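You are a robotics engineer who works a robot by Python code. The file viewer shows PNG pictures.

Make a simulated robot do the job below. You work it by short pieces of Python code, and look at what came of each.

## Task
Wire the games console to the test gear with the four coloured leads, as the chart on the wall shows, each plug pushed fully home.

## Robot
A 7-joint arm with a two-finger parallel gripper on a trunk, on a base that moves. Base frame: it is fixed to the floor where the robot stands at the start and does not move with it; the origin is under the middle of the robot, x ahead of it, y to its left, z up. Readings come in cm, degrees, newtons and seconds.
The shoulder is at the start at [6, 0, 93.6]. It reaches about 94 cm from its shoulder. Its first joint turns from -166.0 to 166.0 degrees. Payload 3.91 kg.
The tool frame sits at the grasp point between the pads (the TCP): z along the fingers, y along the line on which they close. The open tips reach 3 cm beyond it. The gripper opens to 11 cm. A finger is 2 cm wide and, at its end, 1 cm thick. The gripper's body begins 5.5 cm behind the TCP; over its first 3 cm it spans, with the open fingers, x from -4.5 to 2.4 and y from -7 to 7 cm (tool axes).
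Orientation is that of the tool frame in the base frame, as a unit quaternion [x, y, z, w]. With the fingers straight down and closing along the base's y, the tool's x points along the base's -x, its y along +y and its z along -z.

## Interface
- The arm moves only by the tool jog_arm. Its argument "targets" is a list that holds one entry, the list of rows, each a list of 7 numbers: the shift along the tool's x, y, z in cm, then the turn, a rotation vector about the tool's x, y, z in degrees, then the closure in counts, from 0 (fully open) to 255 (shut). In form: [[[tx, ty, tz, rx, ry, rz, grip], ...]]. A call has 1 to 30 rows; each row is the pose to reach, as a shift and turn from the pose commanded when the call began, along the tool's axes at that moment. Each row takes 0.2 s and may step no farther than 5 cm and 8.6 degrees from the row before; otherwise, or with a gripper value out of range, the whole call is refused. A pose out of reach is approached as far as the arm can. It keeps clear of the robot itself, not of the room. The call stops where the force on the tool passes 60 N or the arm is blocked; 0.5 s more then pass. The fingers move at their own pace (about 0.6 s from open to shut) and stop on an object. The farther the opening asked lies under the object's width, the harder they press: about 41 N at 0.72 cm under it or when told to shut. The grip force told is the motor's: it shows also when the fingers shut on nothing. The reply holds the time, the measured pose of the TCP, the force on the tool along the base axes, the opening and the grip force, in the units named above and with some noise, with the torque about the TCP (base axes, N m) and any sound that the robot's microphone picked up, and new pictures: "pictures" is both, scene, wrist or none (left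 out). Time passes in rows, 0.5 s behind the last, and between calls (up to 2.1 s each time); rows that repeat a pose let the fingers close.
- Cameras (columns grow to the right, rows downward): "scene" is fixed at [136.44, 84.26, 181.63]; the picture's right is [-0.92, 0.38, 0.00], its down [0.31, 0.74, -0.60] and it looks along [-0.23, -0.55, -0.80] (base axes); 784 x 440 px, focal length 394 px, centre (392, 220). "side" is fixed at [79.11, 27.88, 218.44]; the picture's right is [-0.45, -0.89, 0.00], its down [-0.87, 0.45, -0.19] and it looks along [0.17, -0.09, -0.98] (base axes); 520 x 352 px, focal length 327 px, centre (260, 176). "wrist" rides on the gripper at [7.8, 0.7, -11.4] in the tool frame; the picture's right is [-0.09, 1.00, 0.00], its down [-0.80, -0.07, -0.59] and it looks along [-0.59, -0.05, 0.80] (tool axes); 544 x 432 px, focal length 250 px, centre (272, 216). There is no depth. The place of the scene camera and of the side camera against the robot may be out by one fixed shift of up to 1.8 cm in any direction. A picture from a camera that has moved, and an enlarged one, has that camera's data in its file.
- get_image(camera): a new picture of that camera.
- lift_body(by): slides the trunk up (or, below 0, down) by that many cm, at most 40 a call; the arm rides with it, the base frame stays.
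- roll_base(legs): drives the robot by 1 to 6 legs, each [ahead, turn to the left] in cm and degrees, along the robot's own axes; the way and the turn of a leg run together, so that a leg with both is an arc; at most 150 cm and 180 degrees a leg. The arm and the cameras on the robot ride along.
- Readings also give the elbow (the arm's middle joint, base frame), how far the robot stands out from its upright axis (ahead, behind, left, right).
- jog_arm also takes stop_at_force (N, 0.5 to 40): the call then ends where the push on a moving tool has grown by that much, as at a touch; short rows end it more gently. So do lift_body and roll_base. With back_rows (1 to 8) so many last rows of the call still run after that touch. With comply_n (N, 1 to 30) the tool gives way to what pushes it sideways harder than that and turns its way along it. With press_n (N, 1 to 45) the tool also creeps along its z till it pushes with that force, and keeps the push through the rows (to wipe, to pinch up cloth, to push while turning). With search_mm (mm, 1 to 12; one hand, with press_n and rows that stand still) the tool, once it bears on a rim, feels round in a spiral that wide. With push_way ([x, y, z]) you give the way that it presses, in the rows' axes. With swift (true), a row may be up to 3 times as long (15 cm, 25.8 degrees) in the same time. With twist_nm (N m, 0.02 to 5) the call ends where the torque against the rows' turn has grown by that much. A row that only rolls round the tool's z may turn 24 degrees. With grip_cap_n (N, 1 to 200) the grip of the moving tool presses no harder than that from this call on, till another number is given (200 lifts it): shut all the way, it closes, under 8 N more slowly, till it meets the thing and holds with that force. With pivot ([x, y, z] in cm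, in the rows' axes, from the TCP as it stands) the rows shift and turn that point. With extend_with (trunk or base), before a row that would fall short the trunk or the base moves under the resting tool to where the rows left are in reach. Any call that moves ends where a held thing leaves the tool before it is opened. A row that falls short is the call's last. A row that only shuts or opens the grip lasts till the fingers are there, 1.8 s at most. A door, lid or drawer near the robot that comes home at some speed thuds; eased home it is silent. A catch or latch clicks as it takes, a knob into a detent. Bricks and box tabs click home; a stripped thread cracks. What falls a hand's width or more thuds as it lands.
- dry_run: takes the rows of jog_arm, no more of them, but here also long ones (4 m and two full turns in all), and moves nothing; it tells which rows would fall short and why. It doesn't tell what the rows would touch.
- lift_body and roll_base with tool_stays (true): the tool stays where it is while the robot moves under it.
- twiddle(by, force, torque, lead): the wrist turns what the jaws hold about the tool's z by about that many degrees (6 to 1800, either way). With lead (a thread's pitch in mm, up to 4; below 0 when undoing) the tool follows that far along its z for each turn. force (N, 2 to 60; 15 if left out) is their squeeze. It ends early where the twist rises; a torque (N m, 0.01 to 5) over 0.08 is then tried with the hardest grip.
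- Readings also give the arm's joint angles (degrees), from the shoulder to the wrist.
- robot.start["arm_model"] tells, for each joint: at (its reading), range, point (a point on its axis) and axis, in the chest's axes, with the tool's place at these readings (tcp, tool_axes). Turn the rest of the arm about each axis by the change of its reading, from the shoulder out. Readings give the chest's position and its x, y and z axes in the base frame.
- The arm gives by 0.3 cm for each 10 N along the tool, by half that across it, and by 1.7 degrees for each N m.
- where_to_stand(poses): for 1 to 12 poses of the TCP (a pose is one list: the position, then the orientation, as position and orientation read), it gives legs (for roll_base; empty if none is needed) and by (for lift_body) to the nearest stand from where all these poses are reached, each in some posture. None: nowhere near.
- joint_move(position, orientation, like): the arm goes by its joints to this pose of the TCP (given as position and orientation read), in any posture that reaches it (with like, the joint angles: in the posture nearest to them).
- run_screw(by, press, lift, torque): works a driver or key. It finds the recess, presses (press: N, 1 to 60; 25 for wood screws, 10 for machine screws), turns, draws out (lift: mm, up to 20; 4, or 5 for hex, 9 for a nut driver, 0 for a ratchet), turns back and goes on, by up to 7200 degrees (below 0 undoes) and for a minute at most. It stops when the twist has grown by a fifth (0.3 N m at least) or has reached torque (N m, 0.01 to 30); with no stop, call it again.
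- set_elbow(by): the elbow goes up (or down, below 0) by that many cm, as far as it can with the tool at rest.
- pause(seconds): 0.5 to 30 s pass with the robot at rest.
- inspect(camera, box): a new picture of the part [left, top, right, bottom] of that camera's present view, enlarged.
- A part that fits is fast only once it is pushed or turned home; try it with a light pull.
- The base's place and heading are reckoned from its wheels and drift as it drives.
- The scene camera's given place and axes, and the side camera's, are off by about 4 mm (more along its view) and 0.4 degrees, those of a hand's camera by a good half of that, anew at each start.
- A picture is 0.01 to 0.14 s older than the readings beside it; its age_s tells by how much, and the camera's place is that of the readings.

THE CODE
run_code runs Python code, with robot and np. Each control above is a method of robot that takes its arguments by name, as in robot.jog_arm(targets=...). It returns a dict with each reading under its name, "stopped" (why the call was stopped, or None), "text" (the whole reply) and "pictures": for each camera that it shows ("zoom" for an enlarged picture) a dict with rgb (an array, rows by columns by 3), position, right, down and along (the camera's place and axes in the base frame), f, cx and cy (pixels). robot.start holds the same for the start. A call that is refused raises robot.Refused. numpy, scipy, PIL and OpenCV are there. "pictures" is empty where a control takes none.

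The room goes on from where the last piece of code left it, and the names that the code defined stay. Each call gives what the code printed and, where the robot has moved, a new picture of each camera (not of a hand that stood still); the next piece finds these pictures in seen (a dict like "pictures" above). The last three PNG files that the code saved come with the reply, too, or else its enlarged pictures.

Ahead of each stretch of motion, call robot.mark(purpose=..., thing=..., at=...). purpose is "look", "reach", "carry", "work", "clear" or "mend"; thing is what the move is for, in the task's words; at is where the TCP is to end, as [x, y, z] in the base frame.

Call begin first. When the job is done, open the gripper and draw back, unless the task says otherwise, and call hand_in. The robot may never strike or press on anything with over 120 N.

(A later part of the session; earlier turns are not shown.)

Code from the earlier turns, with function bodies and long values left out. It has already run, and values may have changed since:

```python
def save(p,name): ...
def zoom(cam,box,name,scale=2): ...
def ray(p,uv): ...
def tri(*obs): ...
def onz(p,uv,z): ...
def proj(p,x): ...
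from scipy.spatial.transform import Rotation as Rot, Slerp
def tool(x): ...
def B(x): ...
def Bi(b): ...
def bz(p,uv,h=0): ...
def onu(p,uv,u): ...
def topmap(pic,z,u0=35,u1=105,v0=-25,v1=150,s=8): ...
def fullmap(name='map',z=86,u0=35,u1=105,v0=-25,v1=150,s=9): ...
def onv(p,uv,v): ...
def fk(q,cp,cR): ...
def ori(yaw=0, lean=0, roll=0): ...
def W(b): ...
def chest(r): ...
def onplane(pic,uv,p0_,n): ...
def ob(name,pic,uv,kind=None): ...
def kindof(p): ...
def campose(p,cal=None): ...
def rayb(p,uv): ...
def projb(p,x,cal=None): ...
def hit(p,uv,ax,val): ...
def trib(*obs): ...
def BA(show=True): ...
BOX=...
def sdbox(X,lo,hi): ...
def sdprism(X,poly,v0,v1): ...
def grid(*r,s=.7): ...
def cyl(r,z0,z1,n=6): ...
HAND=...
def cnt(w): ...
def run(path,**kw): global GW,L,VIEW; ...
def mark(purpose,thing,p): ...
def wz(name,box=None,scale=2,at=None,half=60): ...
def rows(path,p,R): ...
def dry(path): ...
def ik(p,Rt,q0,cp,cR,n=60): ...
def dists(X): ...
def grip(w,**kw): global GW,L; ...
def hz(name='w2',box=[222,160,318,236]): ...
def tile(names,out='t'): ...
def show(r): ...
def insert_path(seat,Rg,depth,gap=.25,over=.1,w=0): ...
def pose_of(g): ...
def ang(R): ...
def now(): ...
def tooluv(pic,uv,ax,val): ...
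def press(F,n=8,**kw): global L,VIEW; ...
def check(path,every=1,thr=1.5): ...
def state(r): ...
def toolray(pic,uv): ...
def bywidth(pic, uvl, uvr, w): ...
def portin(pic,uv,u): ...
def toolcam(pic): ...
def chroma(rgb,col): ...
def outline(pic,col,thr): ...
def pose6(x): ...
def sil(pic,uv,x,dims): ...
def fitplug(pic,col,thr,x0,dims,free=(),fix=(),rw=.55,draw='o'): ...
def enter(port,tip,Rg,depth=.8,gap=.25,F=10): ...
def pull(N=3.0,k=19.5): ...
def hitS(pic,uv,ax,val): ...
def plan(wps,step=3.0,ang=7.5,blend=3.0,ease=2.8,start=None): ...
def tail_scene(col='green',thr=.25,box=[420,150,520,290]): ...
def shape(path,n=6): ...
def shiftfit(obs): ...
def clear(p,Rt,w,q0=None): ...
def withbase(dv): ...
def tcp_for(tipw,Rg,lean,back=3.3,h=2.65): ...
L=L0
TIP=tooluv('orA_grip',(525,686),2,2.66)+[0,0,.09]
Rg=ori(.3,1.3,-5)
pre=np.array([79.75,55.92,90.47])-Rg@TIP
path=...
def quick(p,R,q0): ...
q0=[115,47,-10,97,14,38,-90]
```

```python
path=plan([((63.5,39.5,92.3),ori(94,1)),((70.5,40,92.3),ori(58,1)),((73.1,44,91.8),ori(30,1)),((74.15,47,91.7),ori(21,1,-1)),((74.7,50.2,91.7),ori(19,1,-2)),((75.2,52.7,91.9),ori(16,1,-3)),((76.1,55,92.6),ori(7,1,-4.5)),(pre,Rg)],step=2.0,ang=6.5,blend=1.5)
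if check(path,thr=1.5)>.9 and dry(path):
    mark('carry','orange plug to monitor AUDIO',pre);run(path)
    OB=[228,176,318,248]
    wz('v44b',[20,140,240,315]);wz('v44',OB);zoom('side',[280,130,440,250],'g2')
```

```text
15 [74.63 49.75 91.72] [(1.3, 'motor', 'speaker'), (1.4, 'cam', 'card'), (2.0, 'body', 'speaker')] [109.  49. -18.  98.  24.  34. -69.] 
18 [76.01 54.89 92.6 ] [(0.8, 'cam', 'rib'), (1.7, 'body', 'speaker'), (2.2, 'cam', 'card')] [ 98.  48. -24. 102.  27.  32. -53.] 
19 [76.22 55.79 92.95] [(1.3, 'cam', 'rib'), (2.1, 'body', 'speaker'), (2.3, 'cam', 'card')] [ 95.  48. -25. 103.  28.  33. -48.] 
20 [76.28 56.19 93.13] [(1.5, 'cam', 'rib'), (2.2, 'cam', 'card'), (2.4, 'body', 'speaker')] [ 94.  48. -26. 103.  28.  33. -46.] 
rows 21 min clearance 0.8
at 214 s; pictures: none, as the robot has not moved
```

```python
path=plan([((63.5,39.5,92.3),ori(94,1)),((70.5,40,92.3),ori(58,1)),((73.1,44,91.8),ori(30,1)),((74.15,47,91.7),ori(21,1,-1)),((74.7,50.2,91.7),ori(19,1,-2)),((75.2,52.7,92.0),ori(17,.7,-3)),((76.1,54.9,92.9),ori(9,.3,-4)),(pre,Rg)],step=2.0,ang=6.5,blend=1.5)
if check(path,thr=1.5)>.9 and dry(path):
    mark('carry','orange plug to monitor AUDIO',pre);run(path)
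    OB=[228,176,318,248]
    wz('v44b',[20,140,240,315]);wz('v44',OB);zoom('side',[280,130,440,250],'g2')
```

```text
15 [74.68 50.04 91.74] [(1.3, 'motor', 'speaker'), (1.4, 'cam', 'card'), (1.9, 'body', 'speaker')] [108.  49. -18.  98.  24.  34. -69.] 
17 [75.62 53.72 92.42] [(1.4, 'body', 'speaker'), (1.9, 'cam', 'card'), (2.7, 'cam', 'rib')] [101.  48. -21. 101.  25.  33. -60.] 
18 [76.1  55.12 92.91] [(1.1, 'cam', 'rib'), (1.6, 'body', 'speaker'), (2.1, 'cam', 'card')] [ 97.  48. -24. 102.  27.  33. -53.] 
19 [76.24 55.85 93.07] [(1.4, 'cam', 'rib'), (2.1, 'body', 'speaker'), (2.3, 'cam', 'card')] [ 95.  48. -25. 102.  28.  33. -48.] 
20 [76.28 56.19 93.13] [(1.5, 'cam', 'rib'), (2.2, 'cam', 'card'), (2.4, 'body', 'speaker')] [ 94.  47. -26. 103.  28.  33. -46.] 
rows 21 min clearance 1.1
dry: every row is in reach
t 218.5 tcp [76.3  56.24 92.96] yaw,lean,roll [ 0.36  1.38 -5.26] F [-0.22  0.46 -0.3 ] T [ 0.01 -0.03 -0.01] w 1.09 41.2 q [94.0, 47.2, -25.7, 103.4, 27.3, 32.1, -44.9] trunk 0.5 stopped None
   >> joints allow a turn about the tool's z of: [250.0, -190.0]
   >> stops so far: 1
v44b (432, 544, 3) 617.2 622.5 187.6
v44 (432, 544, 3) 1500.2 266.0 240.0
g2 (352, 520, 3) 959.1 -33.3 134.9
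at 218 s; pictures: scene, wrist, side, v44b.png, v44.png, g2.png
```

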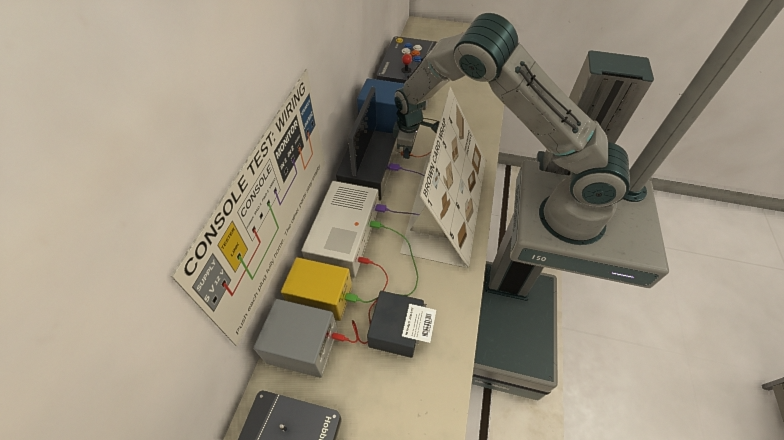

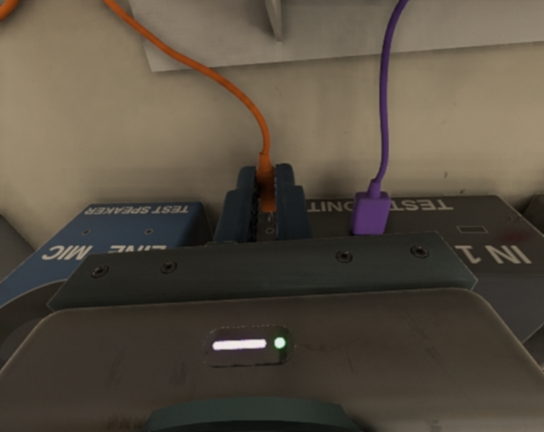

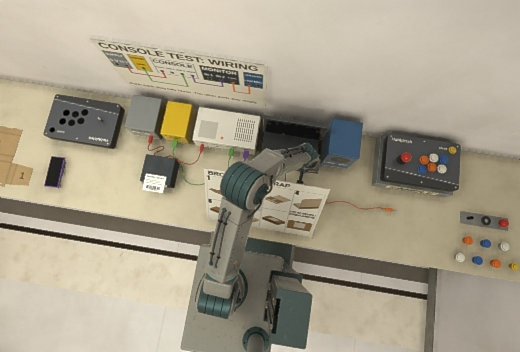

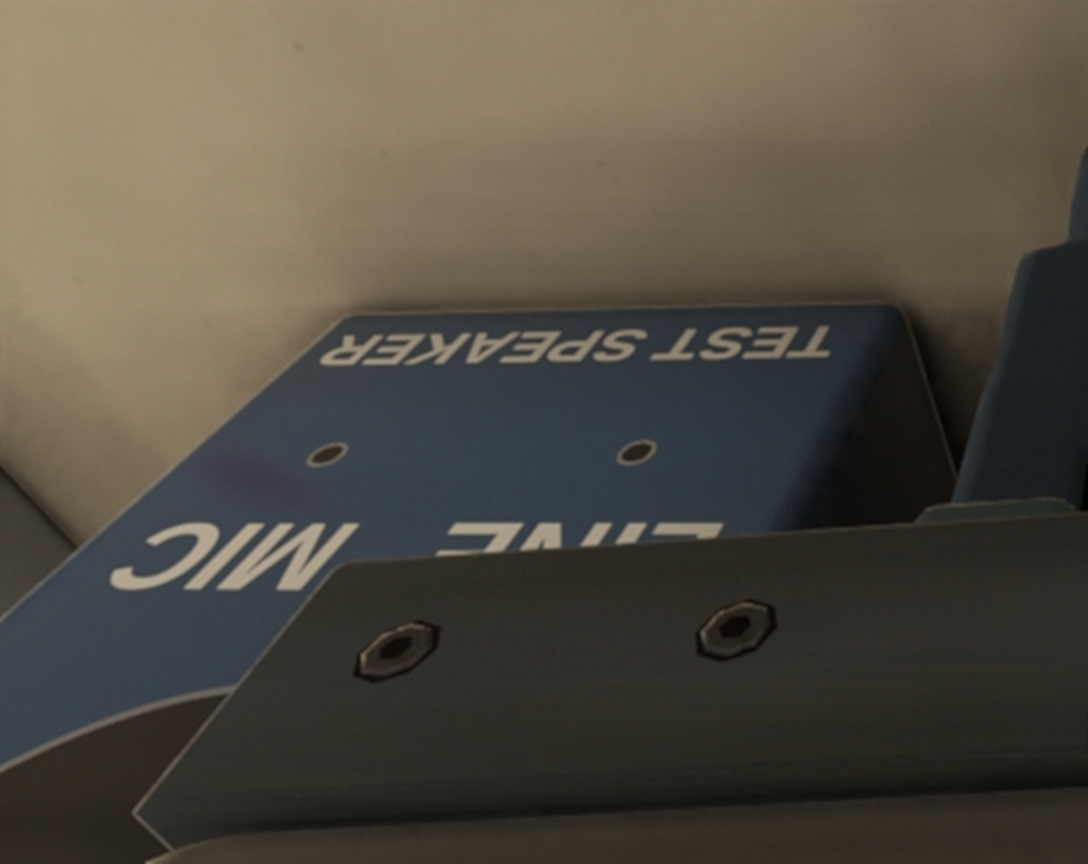

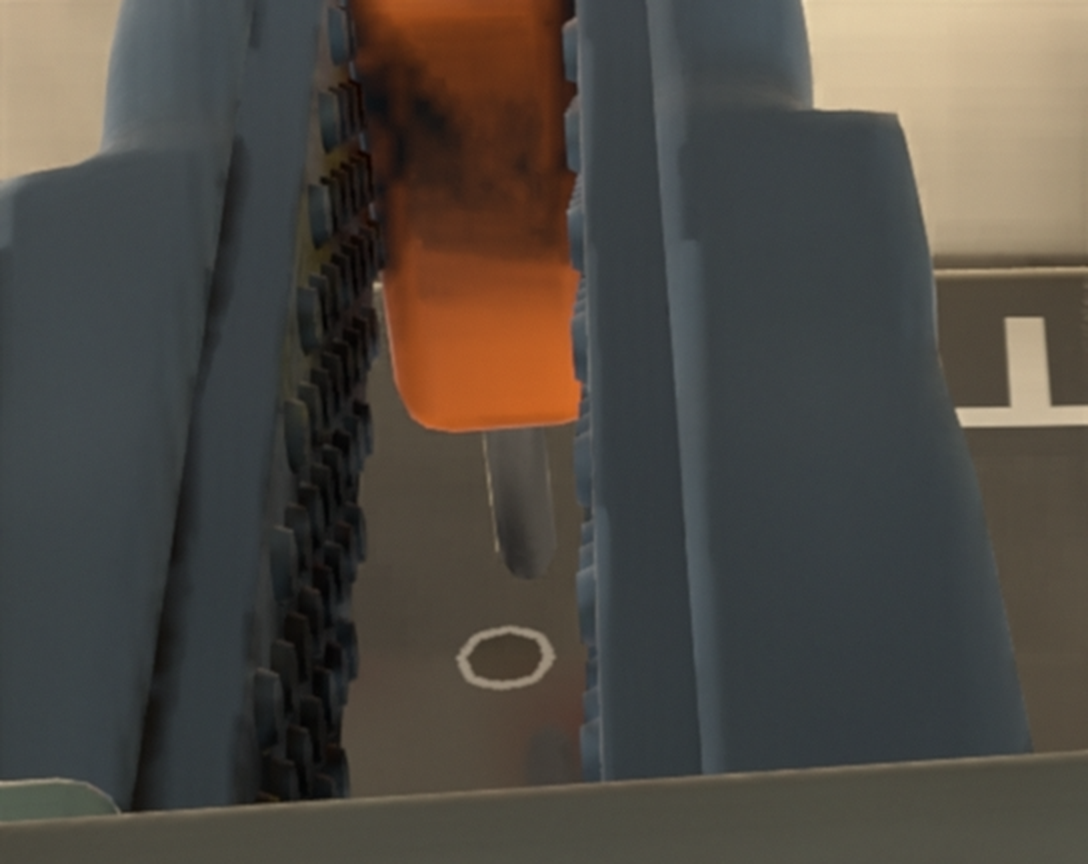

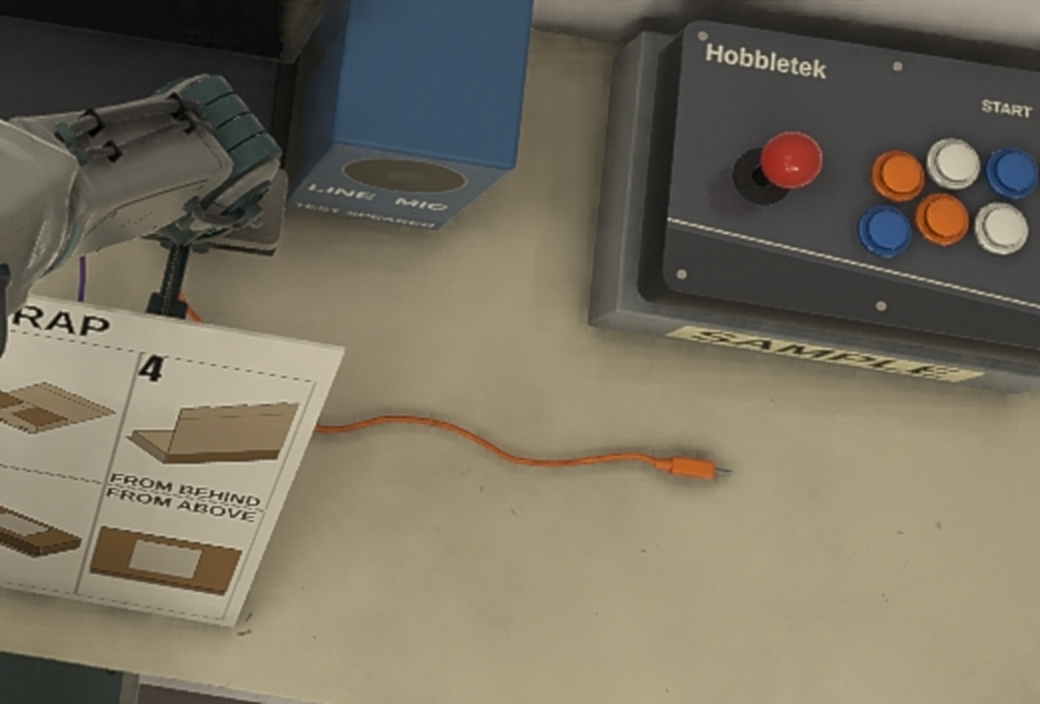

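```python
p,R=state(L)
pa=hitS('v44',(505.5,657),2,90.45);pb=hitS('v44',(505.5,657),0,80.48);print(pa,pb,now()[0]-p)
TIP=tooluv('v44',(529,578),2,2.66)+[0,0,.09];print(TIP,p+R@TIP)
print('mirror foot',hitS('v44',(539,655),0,80.48))
for n,uv in [('LINE',(636.5,452)),('MIC',(327.5,455))]: print(n,hitS('v44b',uv,2,90.45))
wz('v44c',[400,170,544,284])
```

```text
[80.34 55.83 90.45] [80.48 55.8  90.29] [0.06 0.05 0.04]
[-3.39 -0.01  2.75] [79.76 56.01 90.31]
mirror foot [80.48 56.01 90.27]
LINE [80.39 46.37 90.45]
MIC [80.43 40.96 90.45]
v44c (432, 544, 3) 944.6 -483.6 174.4
at 218 s; pictures: v44c.png
```

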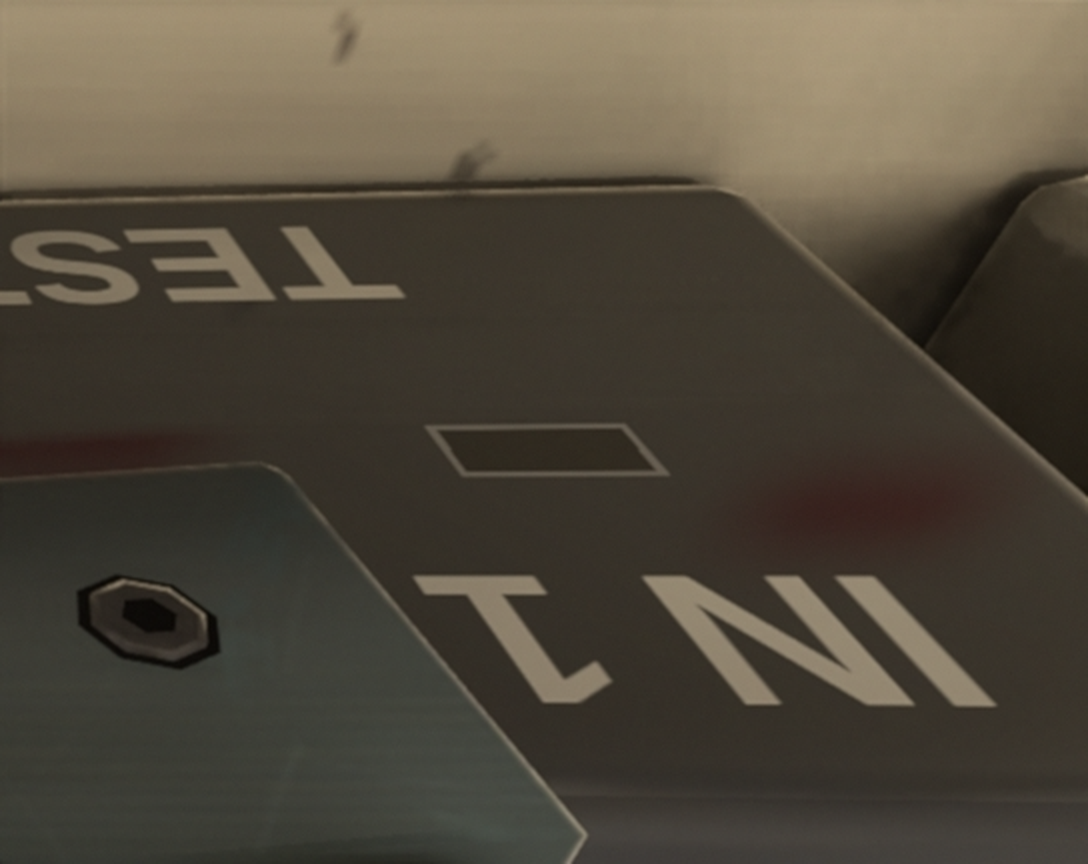

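```python
shiftfit([('IN1','v44c',(546.5,450)),('AUDIO','v44',(505.5,657)),('LINE','v44b',(636.5,452))])
PORT=np.array([80.44,55.81,90.35])
mark('work','orange plug into monitor AUDIO',[78.4,56.05,93.0])
enter(PORT,TIP,ori(.3,1.5,-5.26),depth=1.0,F=9)
wz('w2',OB)
```

```text
shift [ 0.02 -0.08 -0.09] [ 1. -1. -1.  0.  2.  1.]
13 [77.97 56.05 93.  ] [(1.3, 'finger', 'monitor'), (1.4, 'body', 'speaker'), (2.6, 'wrist', 'screen')] [ 94.  49. -26.  99.  27.  34. -44.] 
rows 14 min clearance 1.3
t 221.5 tcp [77.71 56.02 93.12] yaw,lean,roll [ 0.57  1.04 -5.17] F [-5.79  0.95 -0.1 ] T [ 0.    0.15 -0.04] w 1.09 41.6 q [93.7, 48.8, -26.1, 99.9, 26.8, 34.6, -43.6] trunk 0.5 stopped None
   >> joints allow a turn about the tool's z of: [240.0, -190.0]
   >> stops so far: 1
tip - port [ 0.72 -0.01  0.09]
w2 (432, 544, 3) 1500.2 266.0 240.0
at 222 s; pictures: scene, wrist, side, w2.png
```

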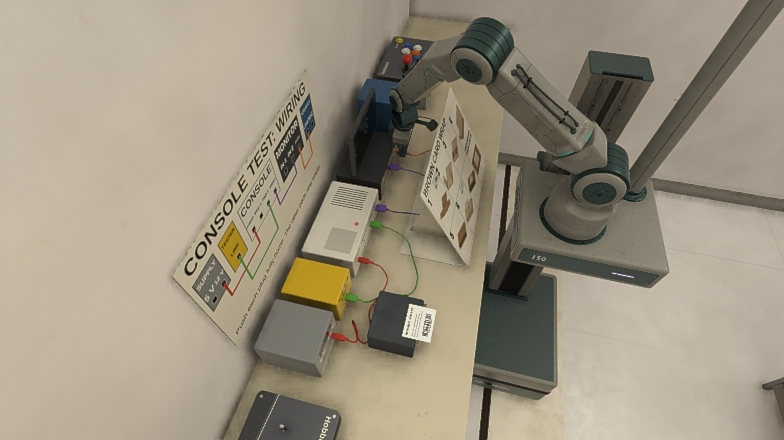

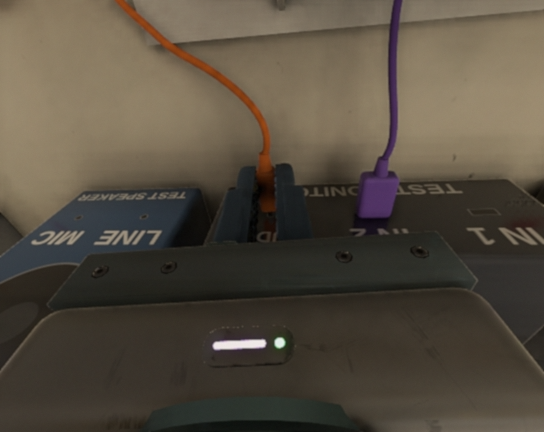

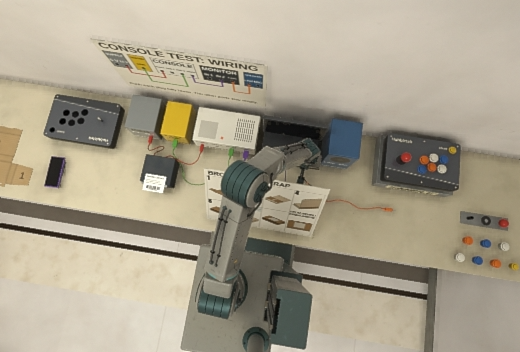

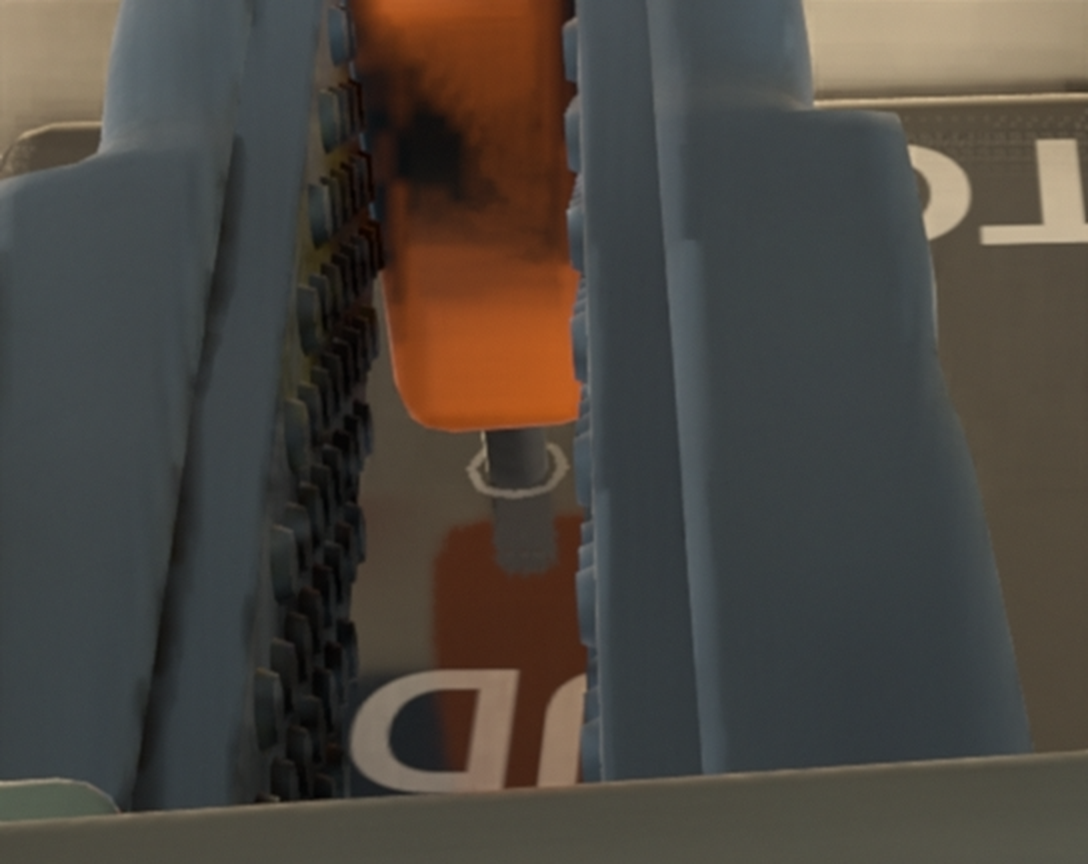

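```python
press(18,10)
if 'snap' in L['text']: pull(2.5,21.5)
wz('w2',OB,1);zoom('side',[350,185,420,240],'g2');zoom('scene',[410,50,500,120],'g1')
```

```text
t 223.7 tcp [78.48 56.11 93.17] yaw,lean,roll [ 0.36  0.39 -4.96] F [-20.1    2.35   3.4 ] T [0.04 0.29 0.03] w 1.09 41.3 q [93.4, 49.9, -26.5, 97.5, 26.4, 36.6, -42.5] trunk 0.5 stopped None
   >> mean force: [-9.29, 8.77, 1.13]
   >> joints allow a turn about the tool's z of: [240.0, -190.0]
   >> heard: snap
   >> stops so far: 1
   mean F (bench) [-12.68   1.56   1.13]
t 225.1 tcp [78.42 56.12 93.12] yaw,lean,roll [ 0.62  1.58 -5.25] F [ 4.92  1.75 -2.6 ] T [ 0.02 -0.09  0.03] w 1.09 41.3 q [93.9, 49.0, -25.8, 99.2, 26.9, 34.3, -43.6] trunk 0.5 stopped None
   >> joints allow a turn about the tool's z of: [240.0, -190.0]
   >> stops so far: 1
w2 (432, 544, 3) 1500.2 266.0 240.0
g2 (352, 520, 3) 2092.6 -540.0 -57.6
g1 (440, 784, 3) 2478.3 -4.0 1068.6
at 225 s; pictures: scene, wrist, side, w2.png, g2.png, g1.png
```

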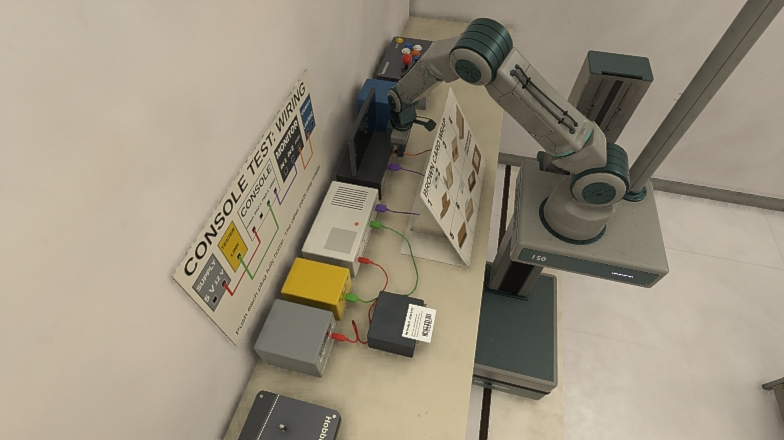

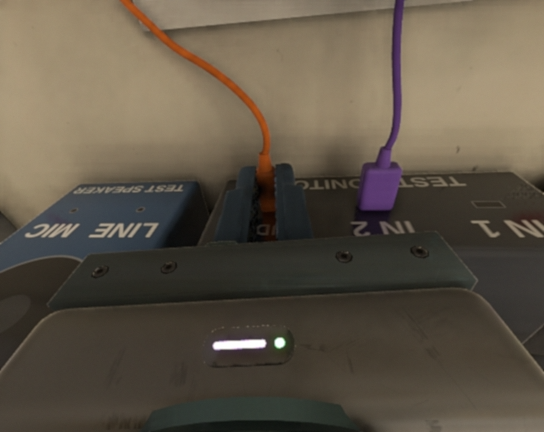

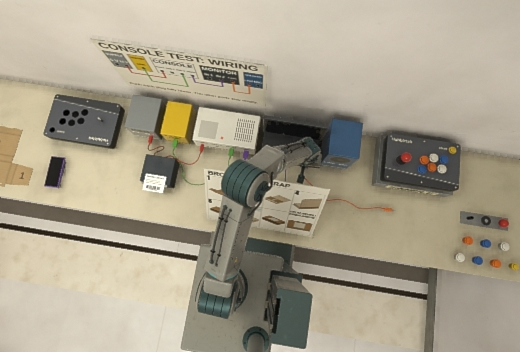

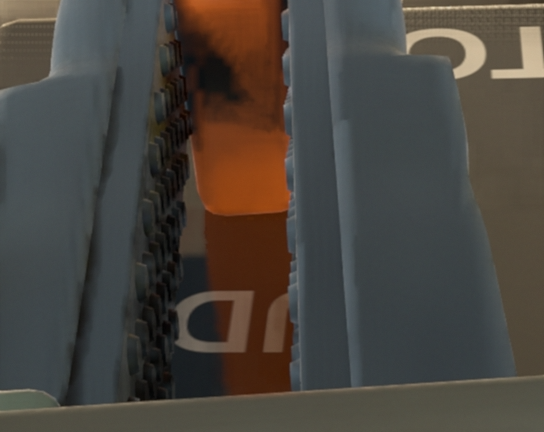

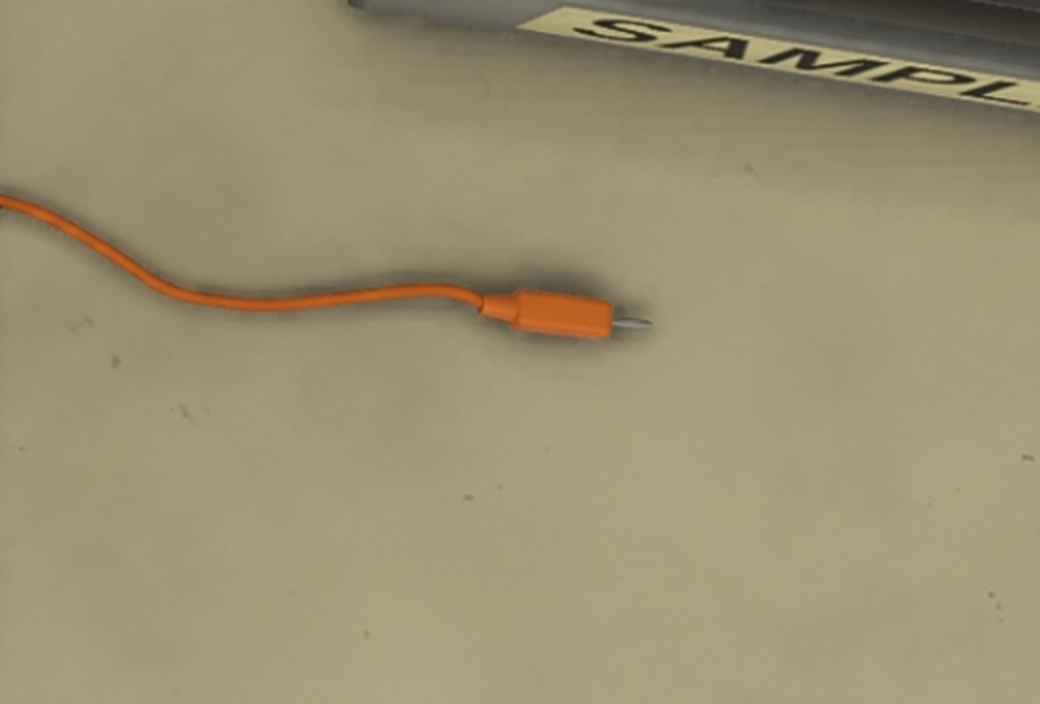

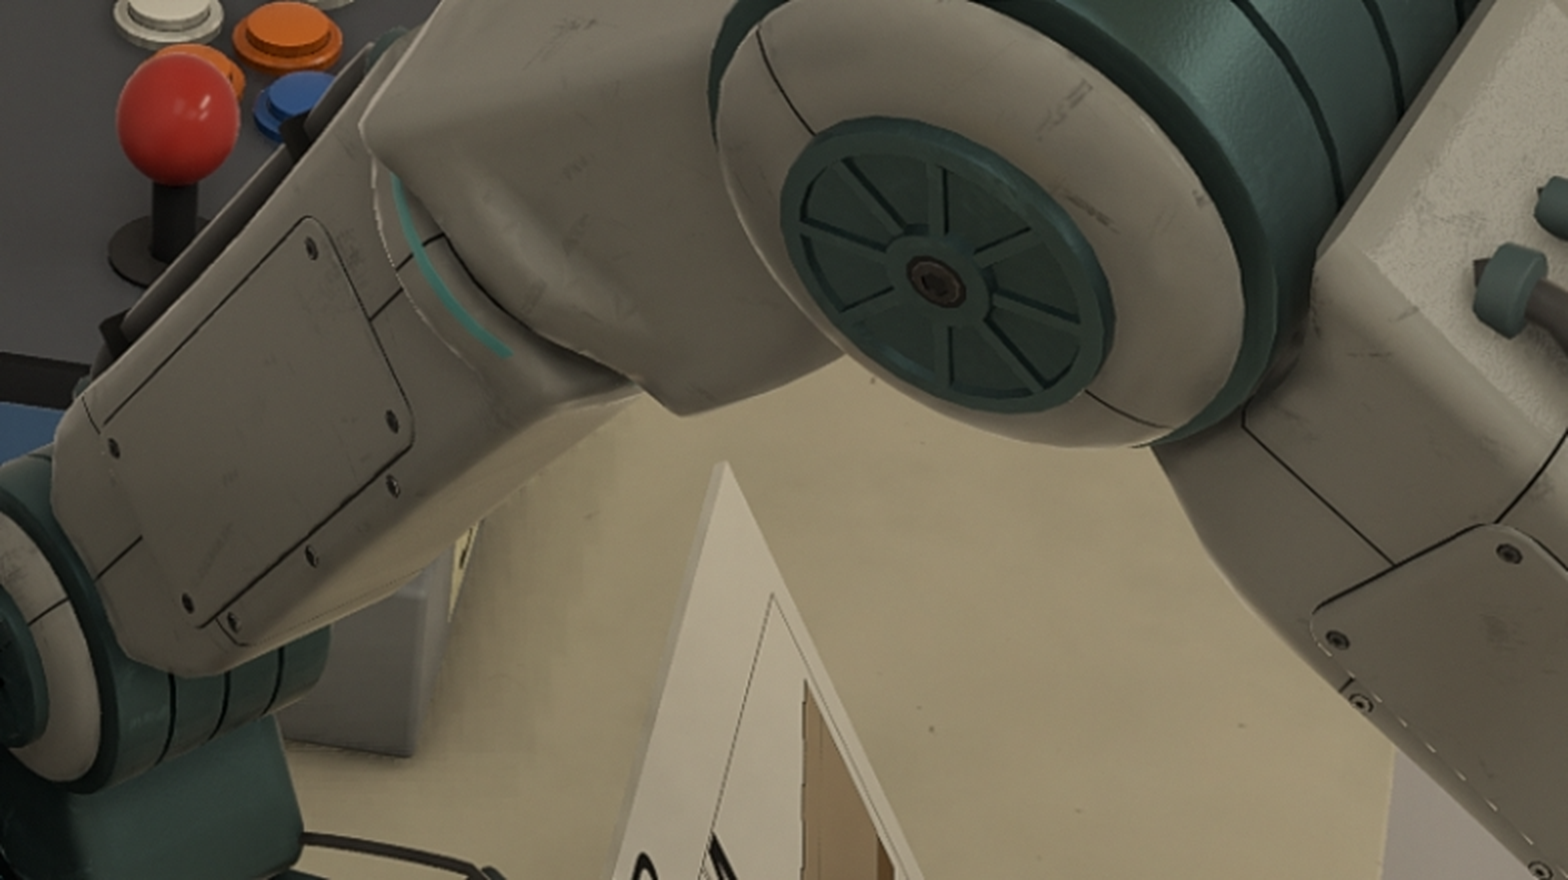

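```python
print(BOX)
print(now())
print(hit('g2',(651,323),2,86.55),hit('g2',(483,305),2,86.55))
```

```text
{'supply': (80.35, 94, 115.5, 127.4, 96.9), 'tester': (80.35, 94, 103.4, 113.2, 97), 'console': (80.45, 94, 76.2, 101, 95.0), 'monitor': (80.55, 94, 52, 73.8, 94.7), 'screen': (85.2, 87.4, 52.5, 73.8, 111.5), 'speaker': (80.75, 94, 38.0, 49.5, 104.2), 'printer': (57.5, 72.3, 106.2, 118, 93.6), 'sample': (75.3, 94, -6, 27.6, 98), 'stickL': (73.2, 94, 133.5, 160, 91.6), 'wall': (95, 200, -100, 300, 300), 'table': (47, 96, -42, 205, 86.2), 'cardbase': (51.5, 70.8, 48.5, 90.6, 86.5), 'pVIDEO': (77.5, 80.6, 78.55, 80.7, 91.2), 'cVIDEO': (71, 77.5, 78.4, 80, 90.9), 'pIN2': (77.5, 80.6, 61.6, 63.75, 91.2), 'cIN2': (70, 77.5, 61.6, 63.2, 90.9), 'pPAD2': (77.5, 80.6, 84.7, 86.5, 91.2), 'cPAD2': (70, 77.5, 85.2, 86.4, 90.9), 'pLINK': (77.3, 80.4, 107.6, 109.4, 91.2), 'cLINK': (72, 77.3, 105.5, 108.9, 90.9), 'pPOWER': (77.4, 80.5, 96.9, 98.3, 91.3), 'p12V': (77.3, 80.3, 118.1, 119.4, 91.3)}
(array([78.44, 56.18, 93.11]), array([[-1.  , -0.01,  0.03],
       [-0.01,  1.  , -0.09],
       [-0.03, -0.09, -1.  ]]))
[67.23 16.98 86.55] [66.92 22.22 86.55]
at 225 s; pictures: none, as the robot has not moved
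```

```python
s=robot.get_image(camera='side')['pictures']['side']
c=projb(s,np.array([67,30,86.5]));print(c)
zoom('side',[int(c[0]-80),int(c[1]-54),int(c[0]+80),int(c[1]+54)],'h1')
c=projb(s,np.array([67,20,86.5]));print(c)
zoom('side',[int(c[0]-40),int(c[1]-27),int(c[0]+40),int(c[1]+27)],'h2')
s=robot.get_image(camera='scene')['pictures']['scene']
c=projb(s,np.array([67,35,90]));print(c)
zoom('scene',[max(0,int(c[0]-110)),int(c[1]-62),max(0,int(c[0]-110))+220,int(c[1]+62)],'h3')
```

```text
[362.77 205.38]
h1 (352, 520, 3) 1062.6 -71.5 81.8
[387.61 209.55]
h2 (352, 520, 3) 2125.3 -565.5 -38.5
[446.34 119.06]
h3 (440, 784, 3) 1399.0 200.4 578.4
at 225 s; pictures: h1.png, h2.png, h3.png
```

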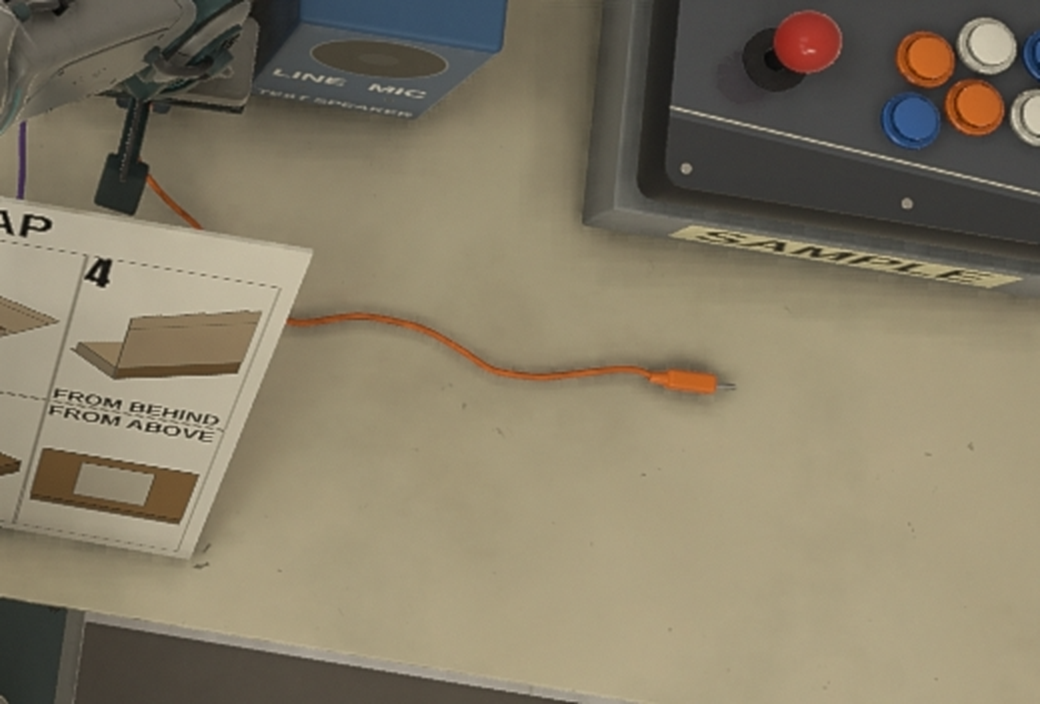

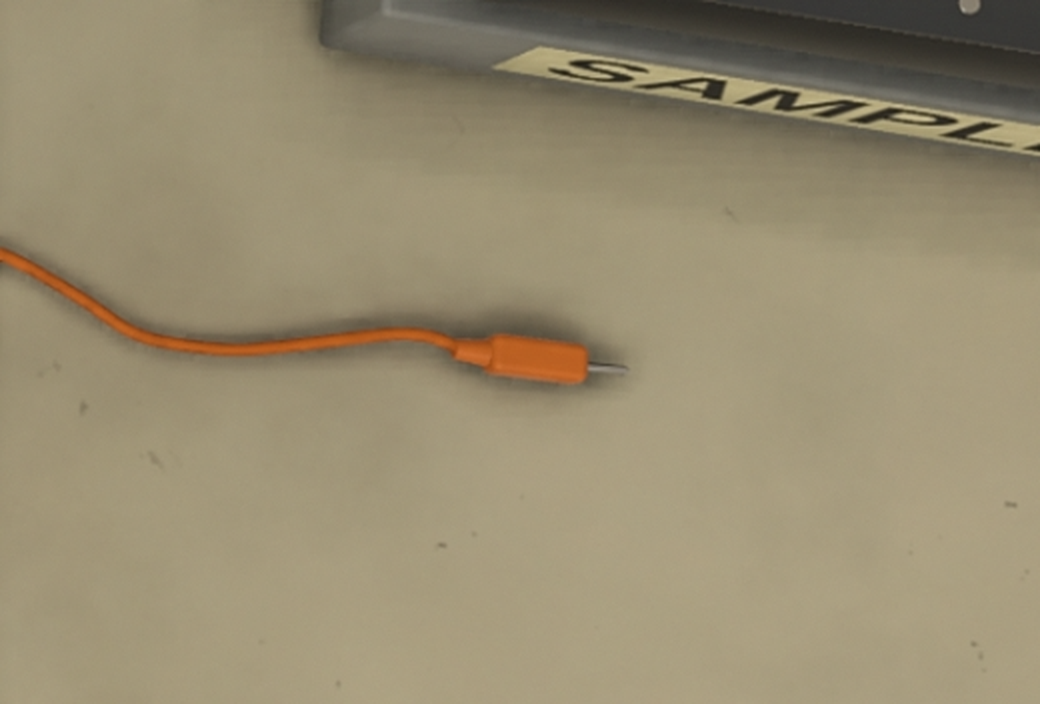

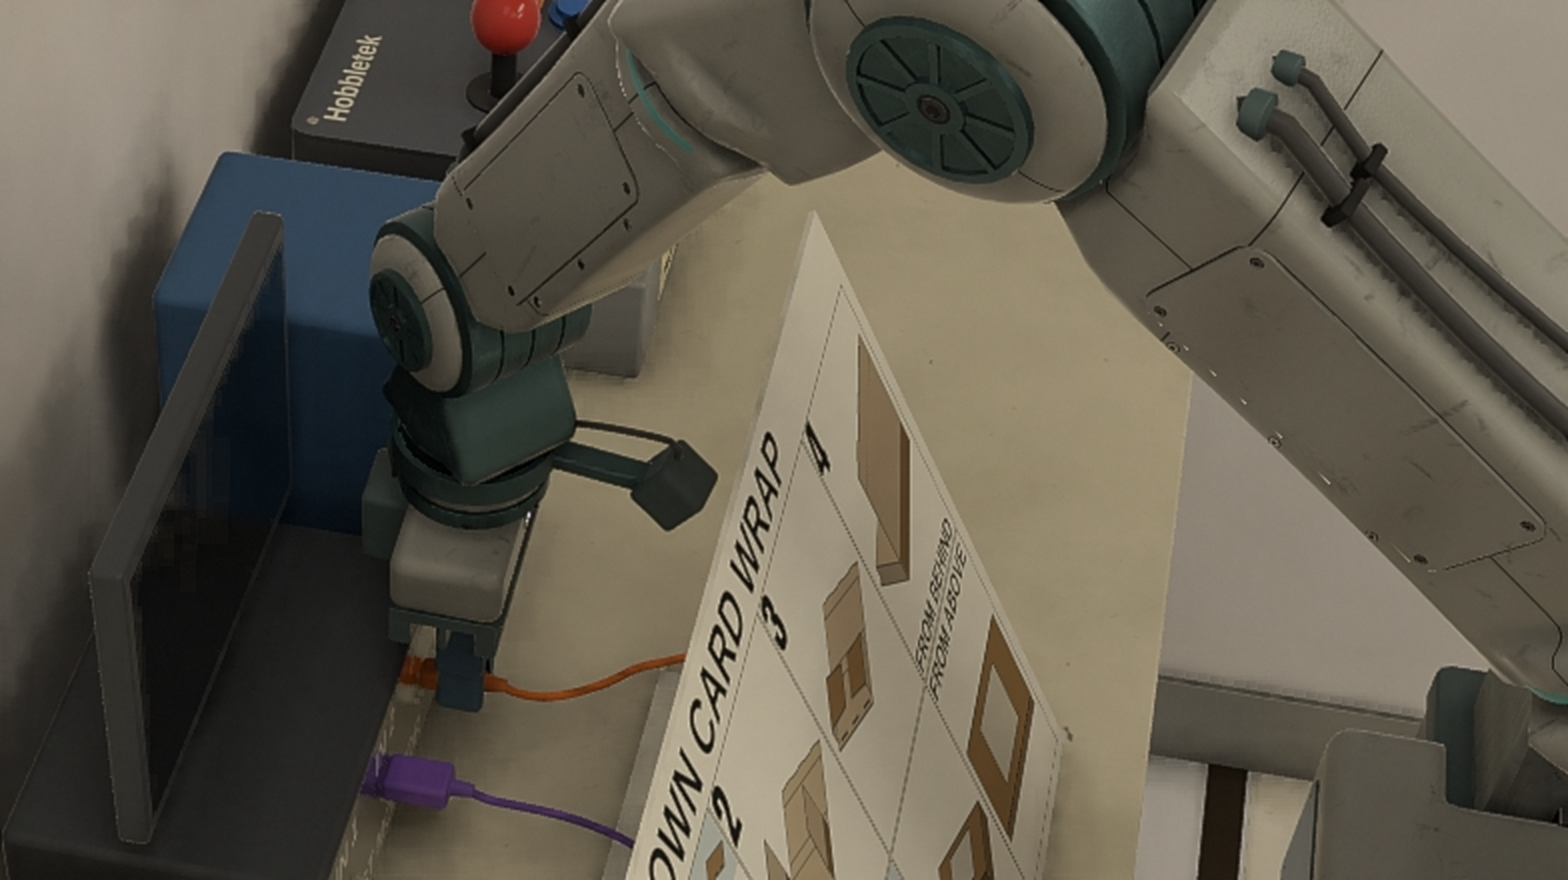

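```python
BOX['pAUDIO']=(77.5,80.7,55.1,56.4,91.2);BOX['cAUDIO']=(72,77.5,52,56.2,90.7)
tO=hit('h2',(629,371),2,86.55);rO=hit('h2',(455,349),2,86.55);print(tO,rO)
d=(tO-rO)/np.linalg.norm(tO-rO);yaw=np.degrees(np.arctan2(d[1],d[0]));print(yaw)
for uv in [(290,322),(360,316),(440,338),(500,372),(560,375),(620,369),(150,180),(198,228)]:print(hit('h1',uv,2,86.2))
```

```text
[67.15 16.92 86.55] [66.93 22.27 86.55]
-87.6356987375818
[66.63 44.54 86.2 ]
[67.73 40.29 86.2 ]
[67.2  35.23 86.2 ]
[65.72 31.33 86.2 ]
[66.16 27.65 86.2 ]
[67.15 24.02 86.2 ]
[74.07 54.38 86.2 ]
[71.54 50.98 86.2 ]
at 225 s; pictures: none, as the robot has not moved
```

```python
import time
from scipy.optimize import minimize
q0=np.array(L['joint angles'])
t=time.time();c=clear(np.array([77.8,56,95.5]),ori(0,1.6,-5),3,q0);print(c[0][:4],time.time()-t)
def cost(x,v,ref,wt):
    c,q,e=clear(np.array([x[0],v,x[1]]),ori(*x[2:5]),3,q0)
    ds=np.array([a[0] for a in c[:6]])
    return -(-np.log(np.exp(-2*np.minimum(ds,4)).sum())/2)+wt*np.sum(((x-ref)/np.array([3,4,15,10,10]))**2)+5*e
rng=np.random.default_rng(0)
def best(v,x0,wt=.1,n=220):
    x=np.array(x0,float);ref=x.copy();f=cost(x,v,ref,wt)
    for i in range(n):
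        y=x+rng.normal(size=5)*np.array([.6,1,5,3,3])*(1 if i<n/2 else .4)*(rng.random(5)<.6)
        g=cost(y,v,ref,wt)
        if g<f:x,f=y,g
    return x
x=[77.8,95.8,0,1.6,-5]
for v in [56,54,52,50,48,46,43]:
    x=best(v,x,n=120);print(v,x.round(1),clear(np.array([x[0],v,x[1]]),ori(*x[2:5]),3,q0)[0][:3])
```

```text
[(1.4, 'body', 'speaker'), (1.5, 'finger', 'monitor'), (1.5, 'finger', 'pAUDIO'), (2.0, 'finger', 'cAUDIO')] 0.012129068374633789
56 [ 77.   96.3 -11.7  -1.3  -8.5] [(1.9, 'finger', 'monitor'), (2.0, 'cam', 'card'), (2.1, 'finger', 'pAUDIO')]
54 [ 76.5  97.3 -21.9   1.  -17.5] [(2.2, 'cam', 'card'), (2.3, 'finger', 'monitor'), (2.6, 'finger', 'pAUDIO')]
52 [ 76.   97.2 -19.2   4.9 -29. ] [(2.2, 'cam', 'card'), (2.6, 'motor', 'speaker'), (2.7, 'finger', 'monitor')]
50 [ 75.3  97.4 -22.2  10.9 -42.3] [(2.4, 'motor', 'speaker'), (2.6, 'cam', 'card'), (3.1, 'wrist', 'screen')]
48 [ 73.6  98.7 -30.8  13.9 -49.6] [(2.2, 'motor', 'speaker'), (2.5, 'cam', 'card'), (2.7, 'cam', 'rib')]
46 [ 72.2  98.  -34.4  11.8 -50.6] [(2.0, 'motor', 'speaker'), (2.1, 'cam', 'rib'), (2.5, 'wrist', 'screen')]
43 [ 70.6  99.2 -46.9  14.7 -46.4] [(2.3, 'body', 'speaker'), (2.4, 'cam', 'card'), (2.4, 'cam', 'rib')]
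at 225 s; pictures: none, as the robot has not moved
```

```python
LEAN=24
Rg=ori(yaw,LEAN,0);g=tO-3.25*d;g[2]=86.5;G=g-Rg@[0,0,3];PRE=G+[0,0,3.3];print(G,PRE)
def pathcost(X,x0,x1,w=3,ns=(3,3,3,4,4),want=1.9,skipfirst=True,verbose=False):
    P=np.vstack([x0,X,x1]);Rs=Rot.from_matrix([ori(*a[3:]) for a in P]);tot=0;pen=0;q=q0;mn=9
    for i in range(len(P)-1):
        tot+=np.hypot(np.linalg.norm(P[i+1,:3]-P[i,:3])/3,np.degrees((Rs[i].inv()*Rs[i+1]).magnitude())/7.5)
        sl=Slerp([0,1],Rs[i:i+2])
        for t in np.linspace(0,1,ns[i]+1)[1:]:
            p=P[i,:3]*(1-t)+P[i+1,:3]*t;c,q,e=clear(p,sl(t).as_matrix(),w,q)
            if i==0 and skipfirst: c=[a for a in c if not(a[1]=='finger')]
            c=[(a[0]+(.7 if a[2] in('pAUDIO','cAUDIO') else 0),)+a[1:] for a in c];c.sort()
            pen+=sum(max(0,want-a[0])**2 for a in c[:3])+e*3;mn=min(mn,c[0][0])
            if verbose:print(i,p.round(1),c[:2],q.round(0))
    return tot*.15+pen,tot,mn
def optpath(X,x0,x1,T=50,**kw):
    X=np.array(X,float);f=pathcost(X,x0,x1,**kw);t=time.time();n=0
    while time.time()-t<T:
        Y=X.copy();k=rng.integers(len(X));dl=rng.normal(size=6)*np.array([.6,.8,.8,5,3,3])*(rng.random(6)<.5)*rng.choice([.5,1,1.5])
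        Y[k]+=dl
        if rng.random()<.5 and k+1<len(X):Y[k+1]+=dl
        g_=pathcost(Y,x0,x1,**kw);n+=1
        if g_[0]<f[0]:X,f=Y,g_
    print(n,f);print(X.round(1));return X
x0=np.array([78.42,56.12,93.12,.6,1.6,-5.2]);x1=np.r_[PRE,yaw,LEAN,0]
X=optpath([[77.2,56.1,95.6,-6,1,-6],[75.2,52,94.6,-14,3,-6],[73.5,47,93.5,-24,6,-4],[70.5,38,94,-45,12,0]],x0,x1,T=80)
```

```text
[66.97 21.38 89.24] [66.97 21.38 92.54]
411 (np.float64(3.912448555134609), np.float64(22.366401450717106), 1.4)
[[ 77.2  58.9  95.5 -21.6   1.2 -16.4]
 [ 74.4  55.   96.4 -35.2   1.3 -14.4]
 [ 74.5  44.5  93.  -30.    6.8  -5.2]
 [ 70.9  32.6  94.8 -75.   11.4   7. ]]
at 225 s; pictures: none, as the robot has not moved
```

```python
print({k:(v.min(0),v.max(0),len(v)) for k,v in HAND.items()})
```

```text
{'body': (array([ -2.4 ,  -5.65, -11.  ]), array([ 2.4 ,  5.65, -5.5 ]), 546), 'motor': (array([-4.5, -1.7, -9.9]), array([-2. ,  1.7, -5.9]), 120), 'cam': (array([  3. ,  -0.8, -14.3]), array([ 10.47,   2.2 , -10.5 ]), 136), 'neck': (array([ -4.38,  -4.39, -17.  ]), array([  4.4 ,   4.39, -11.  ]), 384)}
at 225 s; pictures: none, as the robot has not moved
```

```python
HP=np.vstack(list(HAND.values()))
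def fastc(p,Rt,w=3):
    X=p+HP@Rt.T+[.2,-.1,.15]
    b=BOX['speaker'];m=sdbox(X,(b[0],b[2],0),(b[1],b[3],b[4])).min()
    b=BOX['monitor'];m=min(m,sdbox(X,(b[0],b[2],0),(b[1],b[3],b[4])).min())
    m=min(m,sdprism(X,[(51.1,86.5),(51.7,86.3),(66.9,112.3),(66.4,112.6)],48.5,90.6).min(),sdprism(X,[(52,86.4),(69.9,86.4),(63.8,107)],56.8,57.4).min())
    return m
for (ya,le,ro) in [(0,0,0),(0,5,0),(-15,3,0),(-30,3,0),(20,3,0),(0,8,10),(0,12,15),(-15,10,15),(-15,3,-15),(15,10,10)]:
  for z in (92.5,95.5):
    s=''
    for v in (56,54,52,50,48,46,44):
        us=np.arange(72,79,.4);cs=[fastc(np.array([u,v,z]),ori(ya,le,ro)) for u in us];k=np.argsort(cs)[::-1][:4]
        full=[clear(np.array([us[j],v,z]),ori(ya,le,ro),3,q0)[0] for j in k];full=[[a for a in c if a[1]!='finger'][0][0] for c in full];j=int(np.argmax(full))
        s+=' %4.1f@%4.1f'%(full[j],us[k[j]])
    print((ya,le,ro),z,s)
```

```text
(0, 0, 0) 92.5   1.8@76.4  1.7@76.4  1.4@74.8  1.2@74.8  1.2@74.8  1.2@74.8  2.4@73.6
(0, 0, 0) 95.5   1.5@76.8  1.3@76.8  0.7@76.0  0.4@75.6  0.4@75.6  0.5@75.2  2.4@72.8
(0, 5, 0) 92.5   1.3@77.6  1.4@77.2  1.3@75.2  1.3@75.2  1.3@75.2  1.4@75.2  2.2@74.0
(0, 5, 0) 95.5   1.5@77.2  1.4@77.2  0.7@76.4  0.5@76.0  0.5@76.0  0.6@76.0  2.4@73.2
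(-15, 3, 0) 92.5   2.4@77.6  1.7@76.8  1.1@75.6  1.3@74.8  1.3@74.8  1.3@74.8  1.5@74.4
(-15, 3, 0) 95.5   2.2@77.6  1.7@77.2  0.8@76.0  0.5@75.6  0.5@75.6  0.5@75.6  0.7@75.2
(-30, 3, 0) 92.5   3.2@76.4  2.0@76.0  1.3@75.6  1.3@74.8  1.4@74.4  1.5@74.4  1.5@74.4
(-30, 3, 0) 95.5   2.7@77.6  1.6@76.4  1.3@75.6  0.9@75.2  0.9@75.2  0.7@75.2  0.7@75.2
(20, 3, 0) 92.5   1.9@76.0  1.4@75.2  1.4@75.2  1.1@74.8  1.2@74.0  1.7@73.6  2.7@73.2
(20, 3, 0) 95.5   1.5@77.2  0.6@76.0  0.6@76.0  0.4@75.6  1.6@74.4  2.3@73.6  2.8@72.8
(0, 8, 10) 92.5   1.2@77.6  1.4@76.4  0.9@76.0  1.1@75.6  1.3@75.6  2.4@74.4  3.7@72.4
(0, 8, 10) 95.5   1.3@77.6  1.2@77.2  0.5@76.4  0.5@76.4  0.5@76.4  2.2@74.4  4.0@72.8
(0, 12, 15) 92.5   1.3@78.0  0.4@76.8  0.6@76.4  0.6@76.4  1.6@75.6  3.1@74.0  4.7@72.4
(0, 12, 15) 95.5   1.4@77.6  0.8@77.2  0.6@76.8  0.6@76.8  1.1@76.0  2.9@74.4  4.3@72.8
(-15, 10, 15) 92.5   1.2@78.8  0.6@77.6  0.2@76.8  0.5@76.4  1.0@75.6  1.5@75.6  2.1@74.8
(-15, 10, 15) 95.5   1.7@78.8  1.0@77.2  0.6@76.8  0.5@76.8  0.5@76.8  0.6@76.4  2.0@72.0
(-15, 3, -15) 92.5   2.3@75.2  2.0@76.0  1.4@76.0  1.0@75.2  1.0@74.4  1.4@74.0  1.4@74.0
(-15, 3, -15) 95.5   2.7@77.2  2.3@76.8  1.4@76.0  0.9@75.2  0.6@75.2  0.6@74.8  0.6@74.8
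(15, 10, 10) 92.5   1.3@76.0  1.3@76.0  1.1@75.6  0.8@74.8  1.9@74.0  3.1@73.2  4.3@72.0
(15, 10, 10) 95.5   0.8@76.8  0.7@76.4  0.4@76.4  1.3@75.2  2.3@74.0  3.2@73.2  3.9@72.4
at 225 s; pictures: none, as the robot has not moved
```

```python
for (ya,le,ro) in [(-30,0,-5),(-45,0,-5),(-60,0,-5),(-60,5,-10),(-75,5,-8),(-88,5,-6),(-88,15,-6),(-88,24,-6)]:
  for z in (95.5,):
    s=''
    for v in (57,56,54,52,50,48,46,44):
        us=np.arange(69,79,.5)
        full=[clear(np.array([u,v,z]),ori(ya,le,ro),3,q0)[0] for u in us];full=[[a for a in c if a[1]!='finger'][0][0] for c in full];j=int(np.argmax(full))
        s+=' %4.1f@%4.1f'%(full[j],us[j])
    print((ya,le,ro),z,s)
```

```text
(-30, 0, -5) 95.5   2.7@76.5  2.7@76.5  1.9@75.5  1.4@75.0  1.0@74.5  0.9@74.5  0.9@74.5  0.8@74.5
(-45, 0, -5) 95.5   3.1@75.5  3.1@75.5  2.5@74.5  1.9@74.0  1.7@74.0  1.5@73.5  1.2@73.0  1.2@73.0
(-60, 0, -5) 95.5   3.5@74.5  3.6@74.5  3.2@73.5  3.1@73.0  2.2@72.0  1.8@72.0  1.8@71.5  1.8@71.5
(-60, 5, -10) 95.5   3.3@74.0  3.3@74.0  3.6@73.0  3.2@72.5  2.7@72.0  2.1@71.5  2.0@71.5  2.0@71.0
(-75, 5, -8) 95.5   3.4@74.0  3.2@74.0  3.2@74.0  2.8@72.0  2.1@71.5  2.0@71.5  2.0@71.5  2.3@71.0
(-88, 5, -6) 95.5   3.7@74.5  3.7@74.5  2.8@73.5  2.2@72.0  2.1@71.5  2.1@71.5  2.2@71.5  2.4@71.5
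(-88, 15, -6) 95.5   3.7@74.5  3.7@74.5  3.7@74.5  2.2@72.5  2.1@72.0  2.0@71.5  2.0@71.5  2.0@71.5
(-88, 24, -6) 95.5   3.8@74.5  3.8@74.5  3.5@74.5  2.7@74.0  2.1@72.0  2.0@72.0  2.0@72.0  2.0@72.0
at 225 s; pictures: none, as the robot has not moved
```

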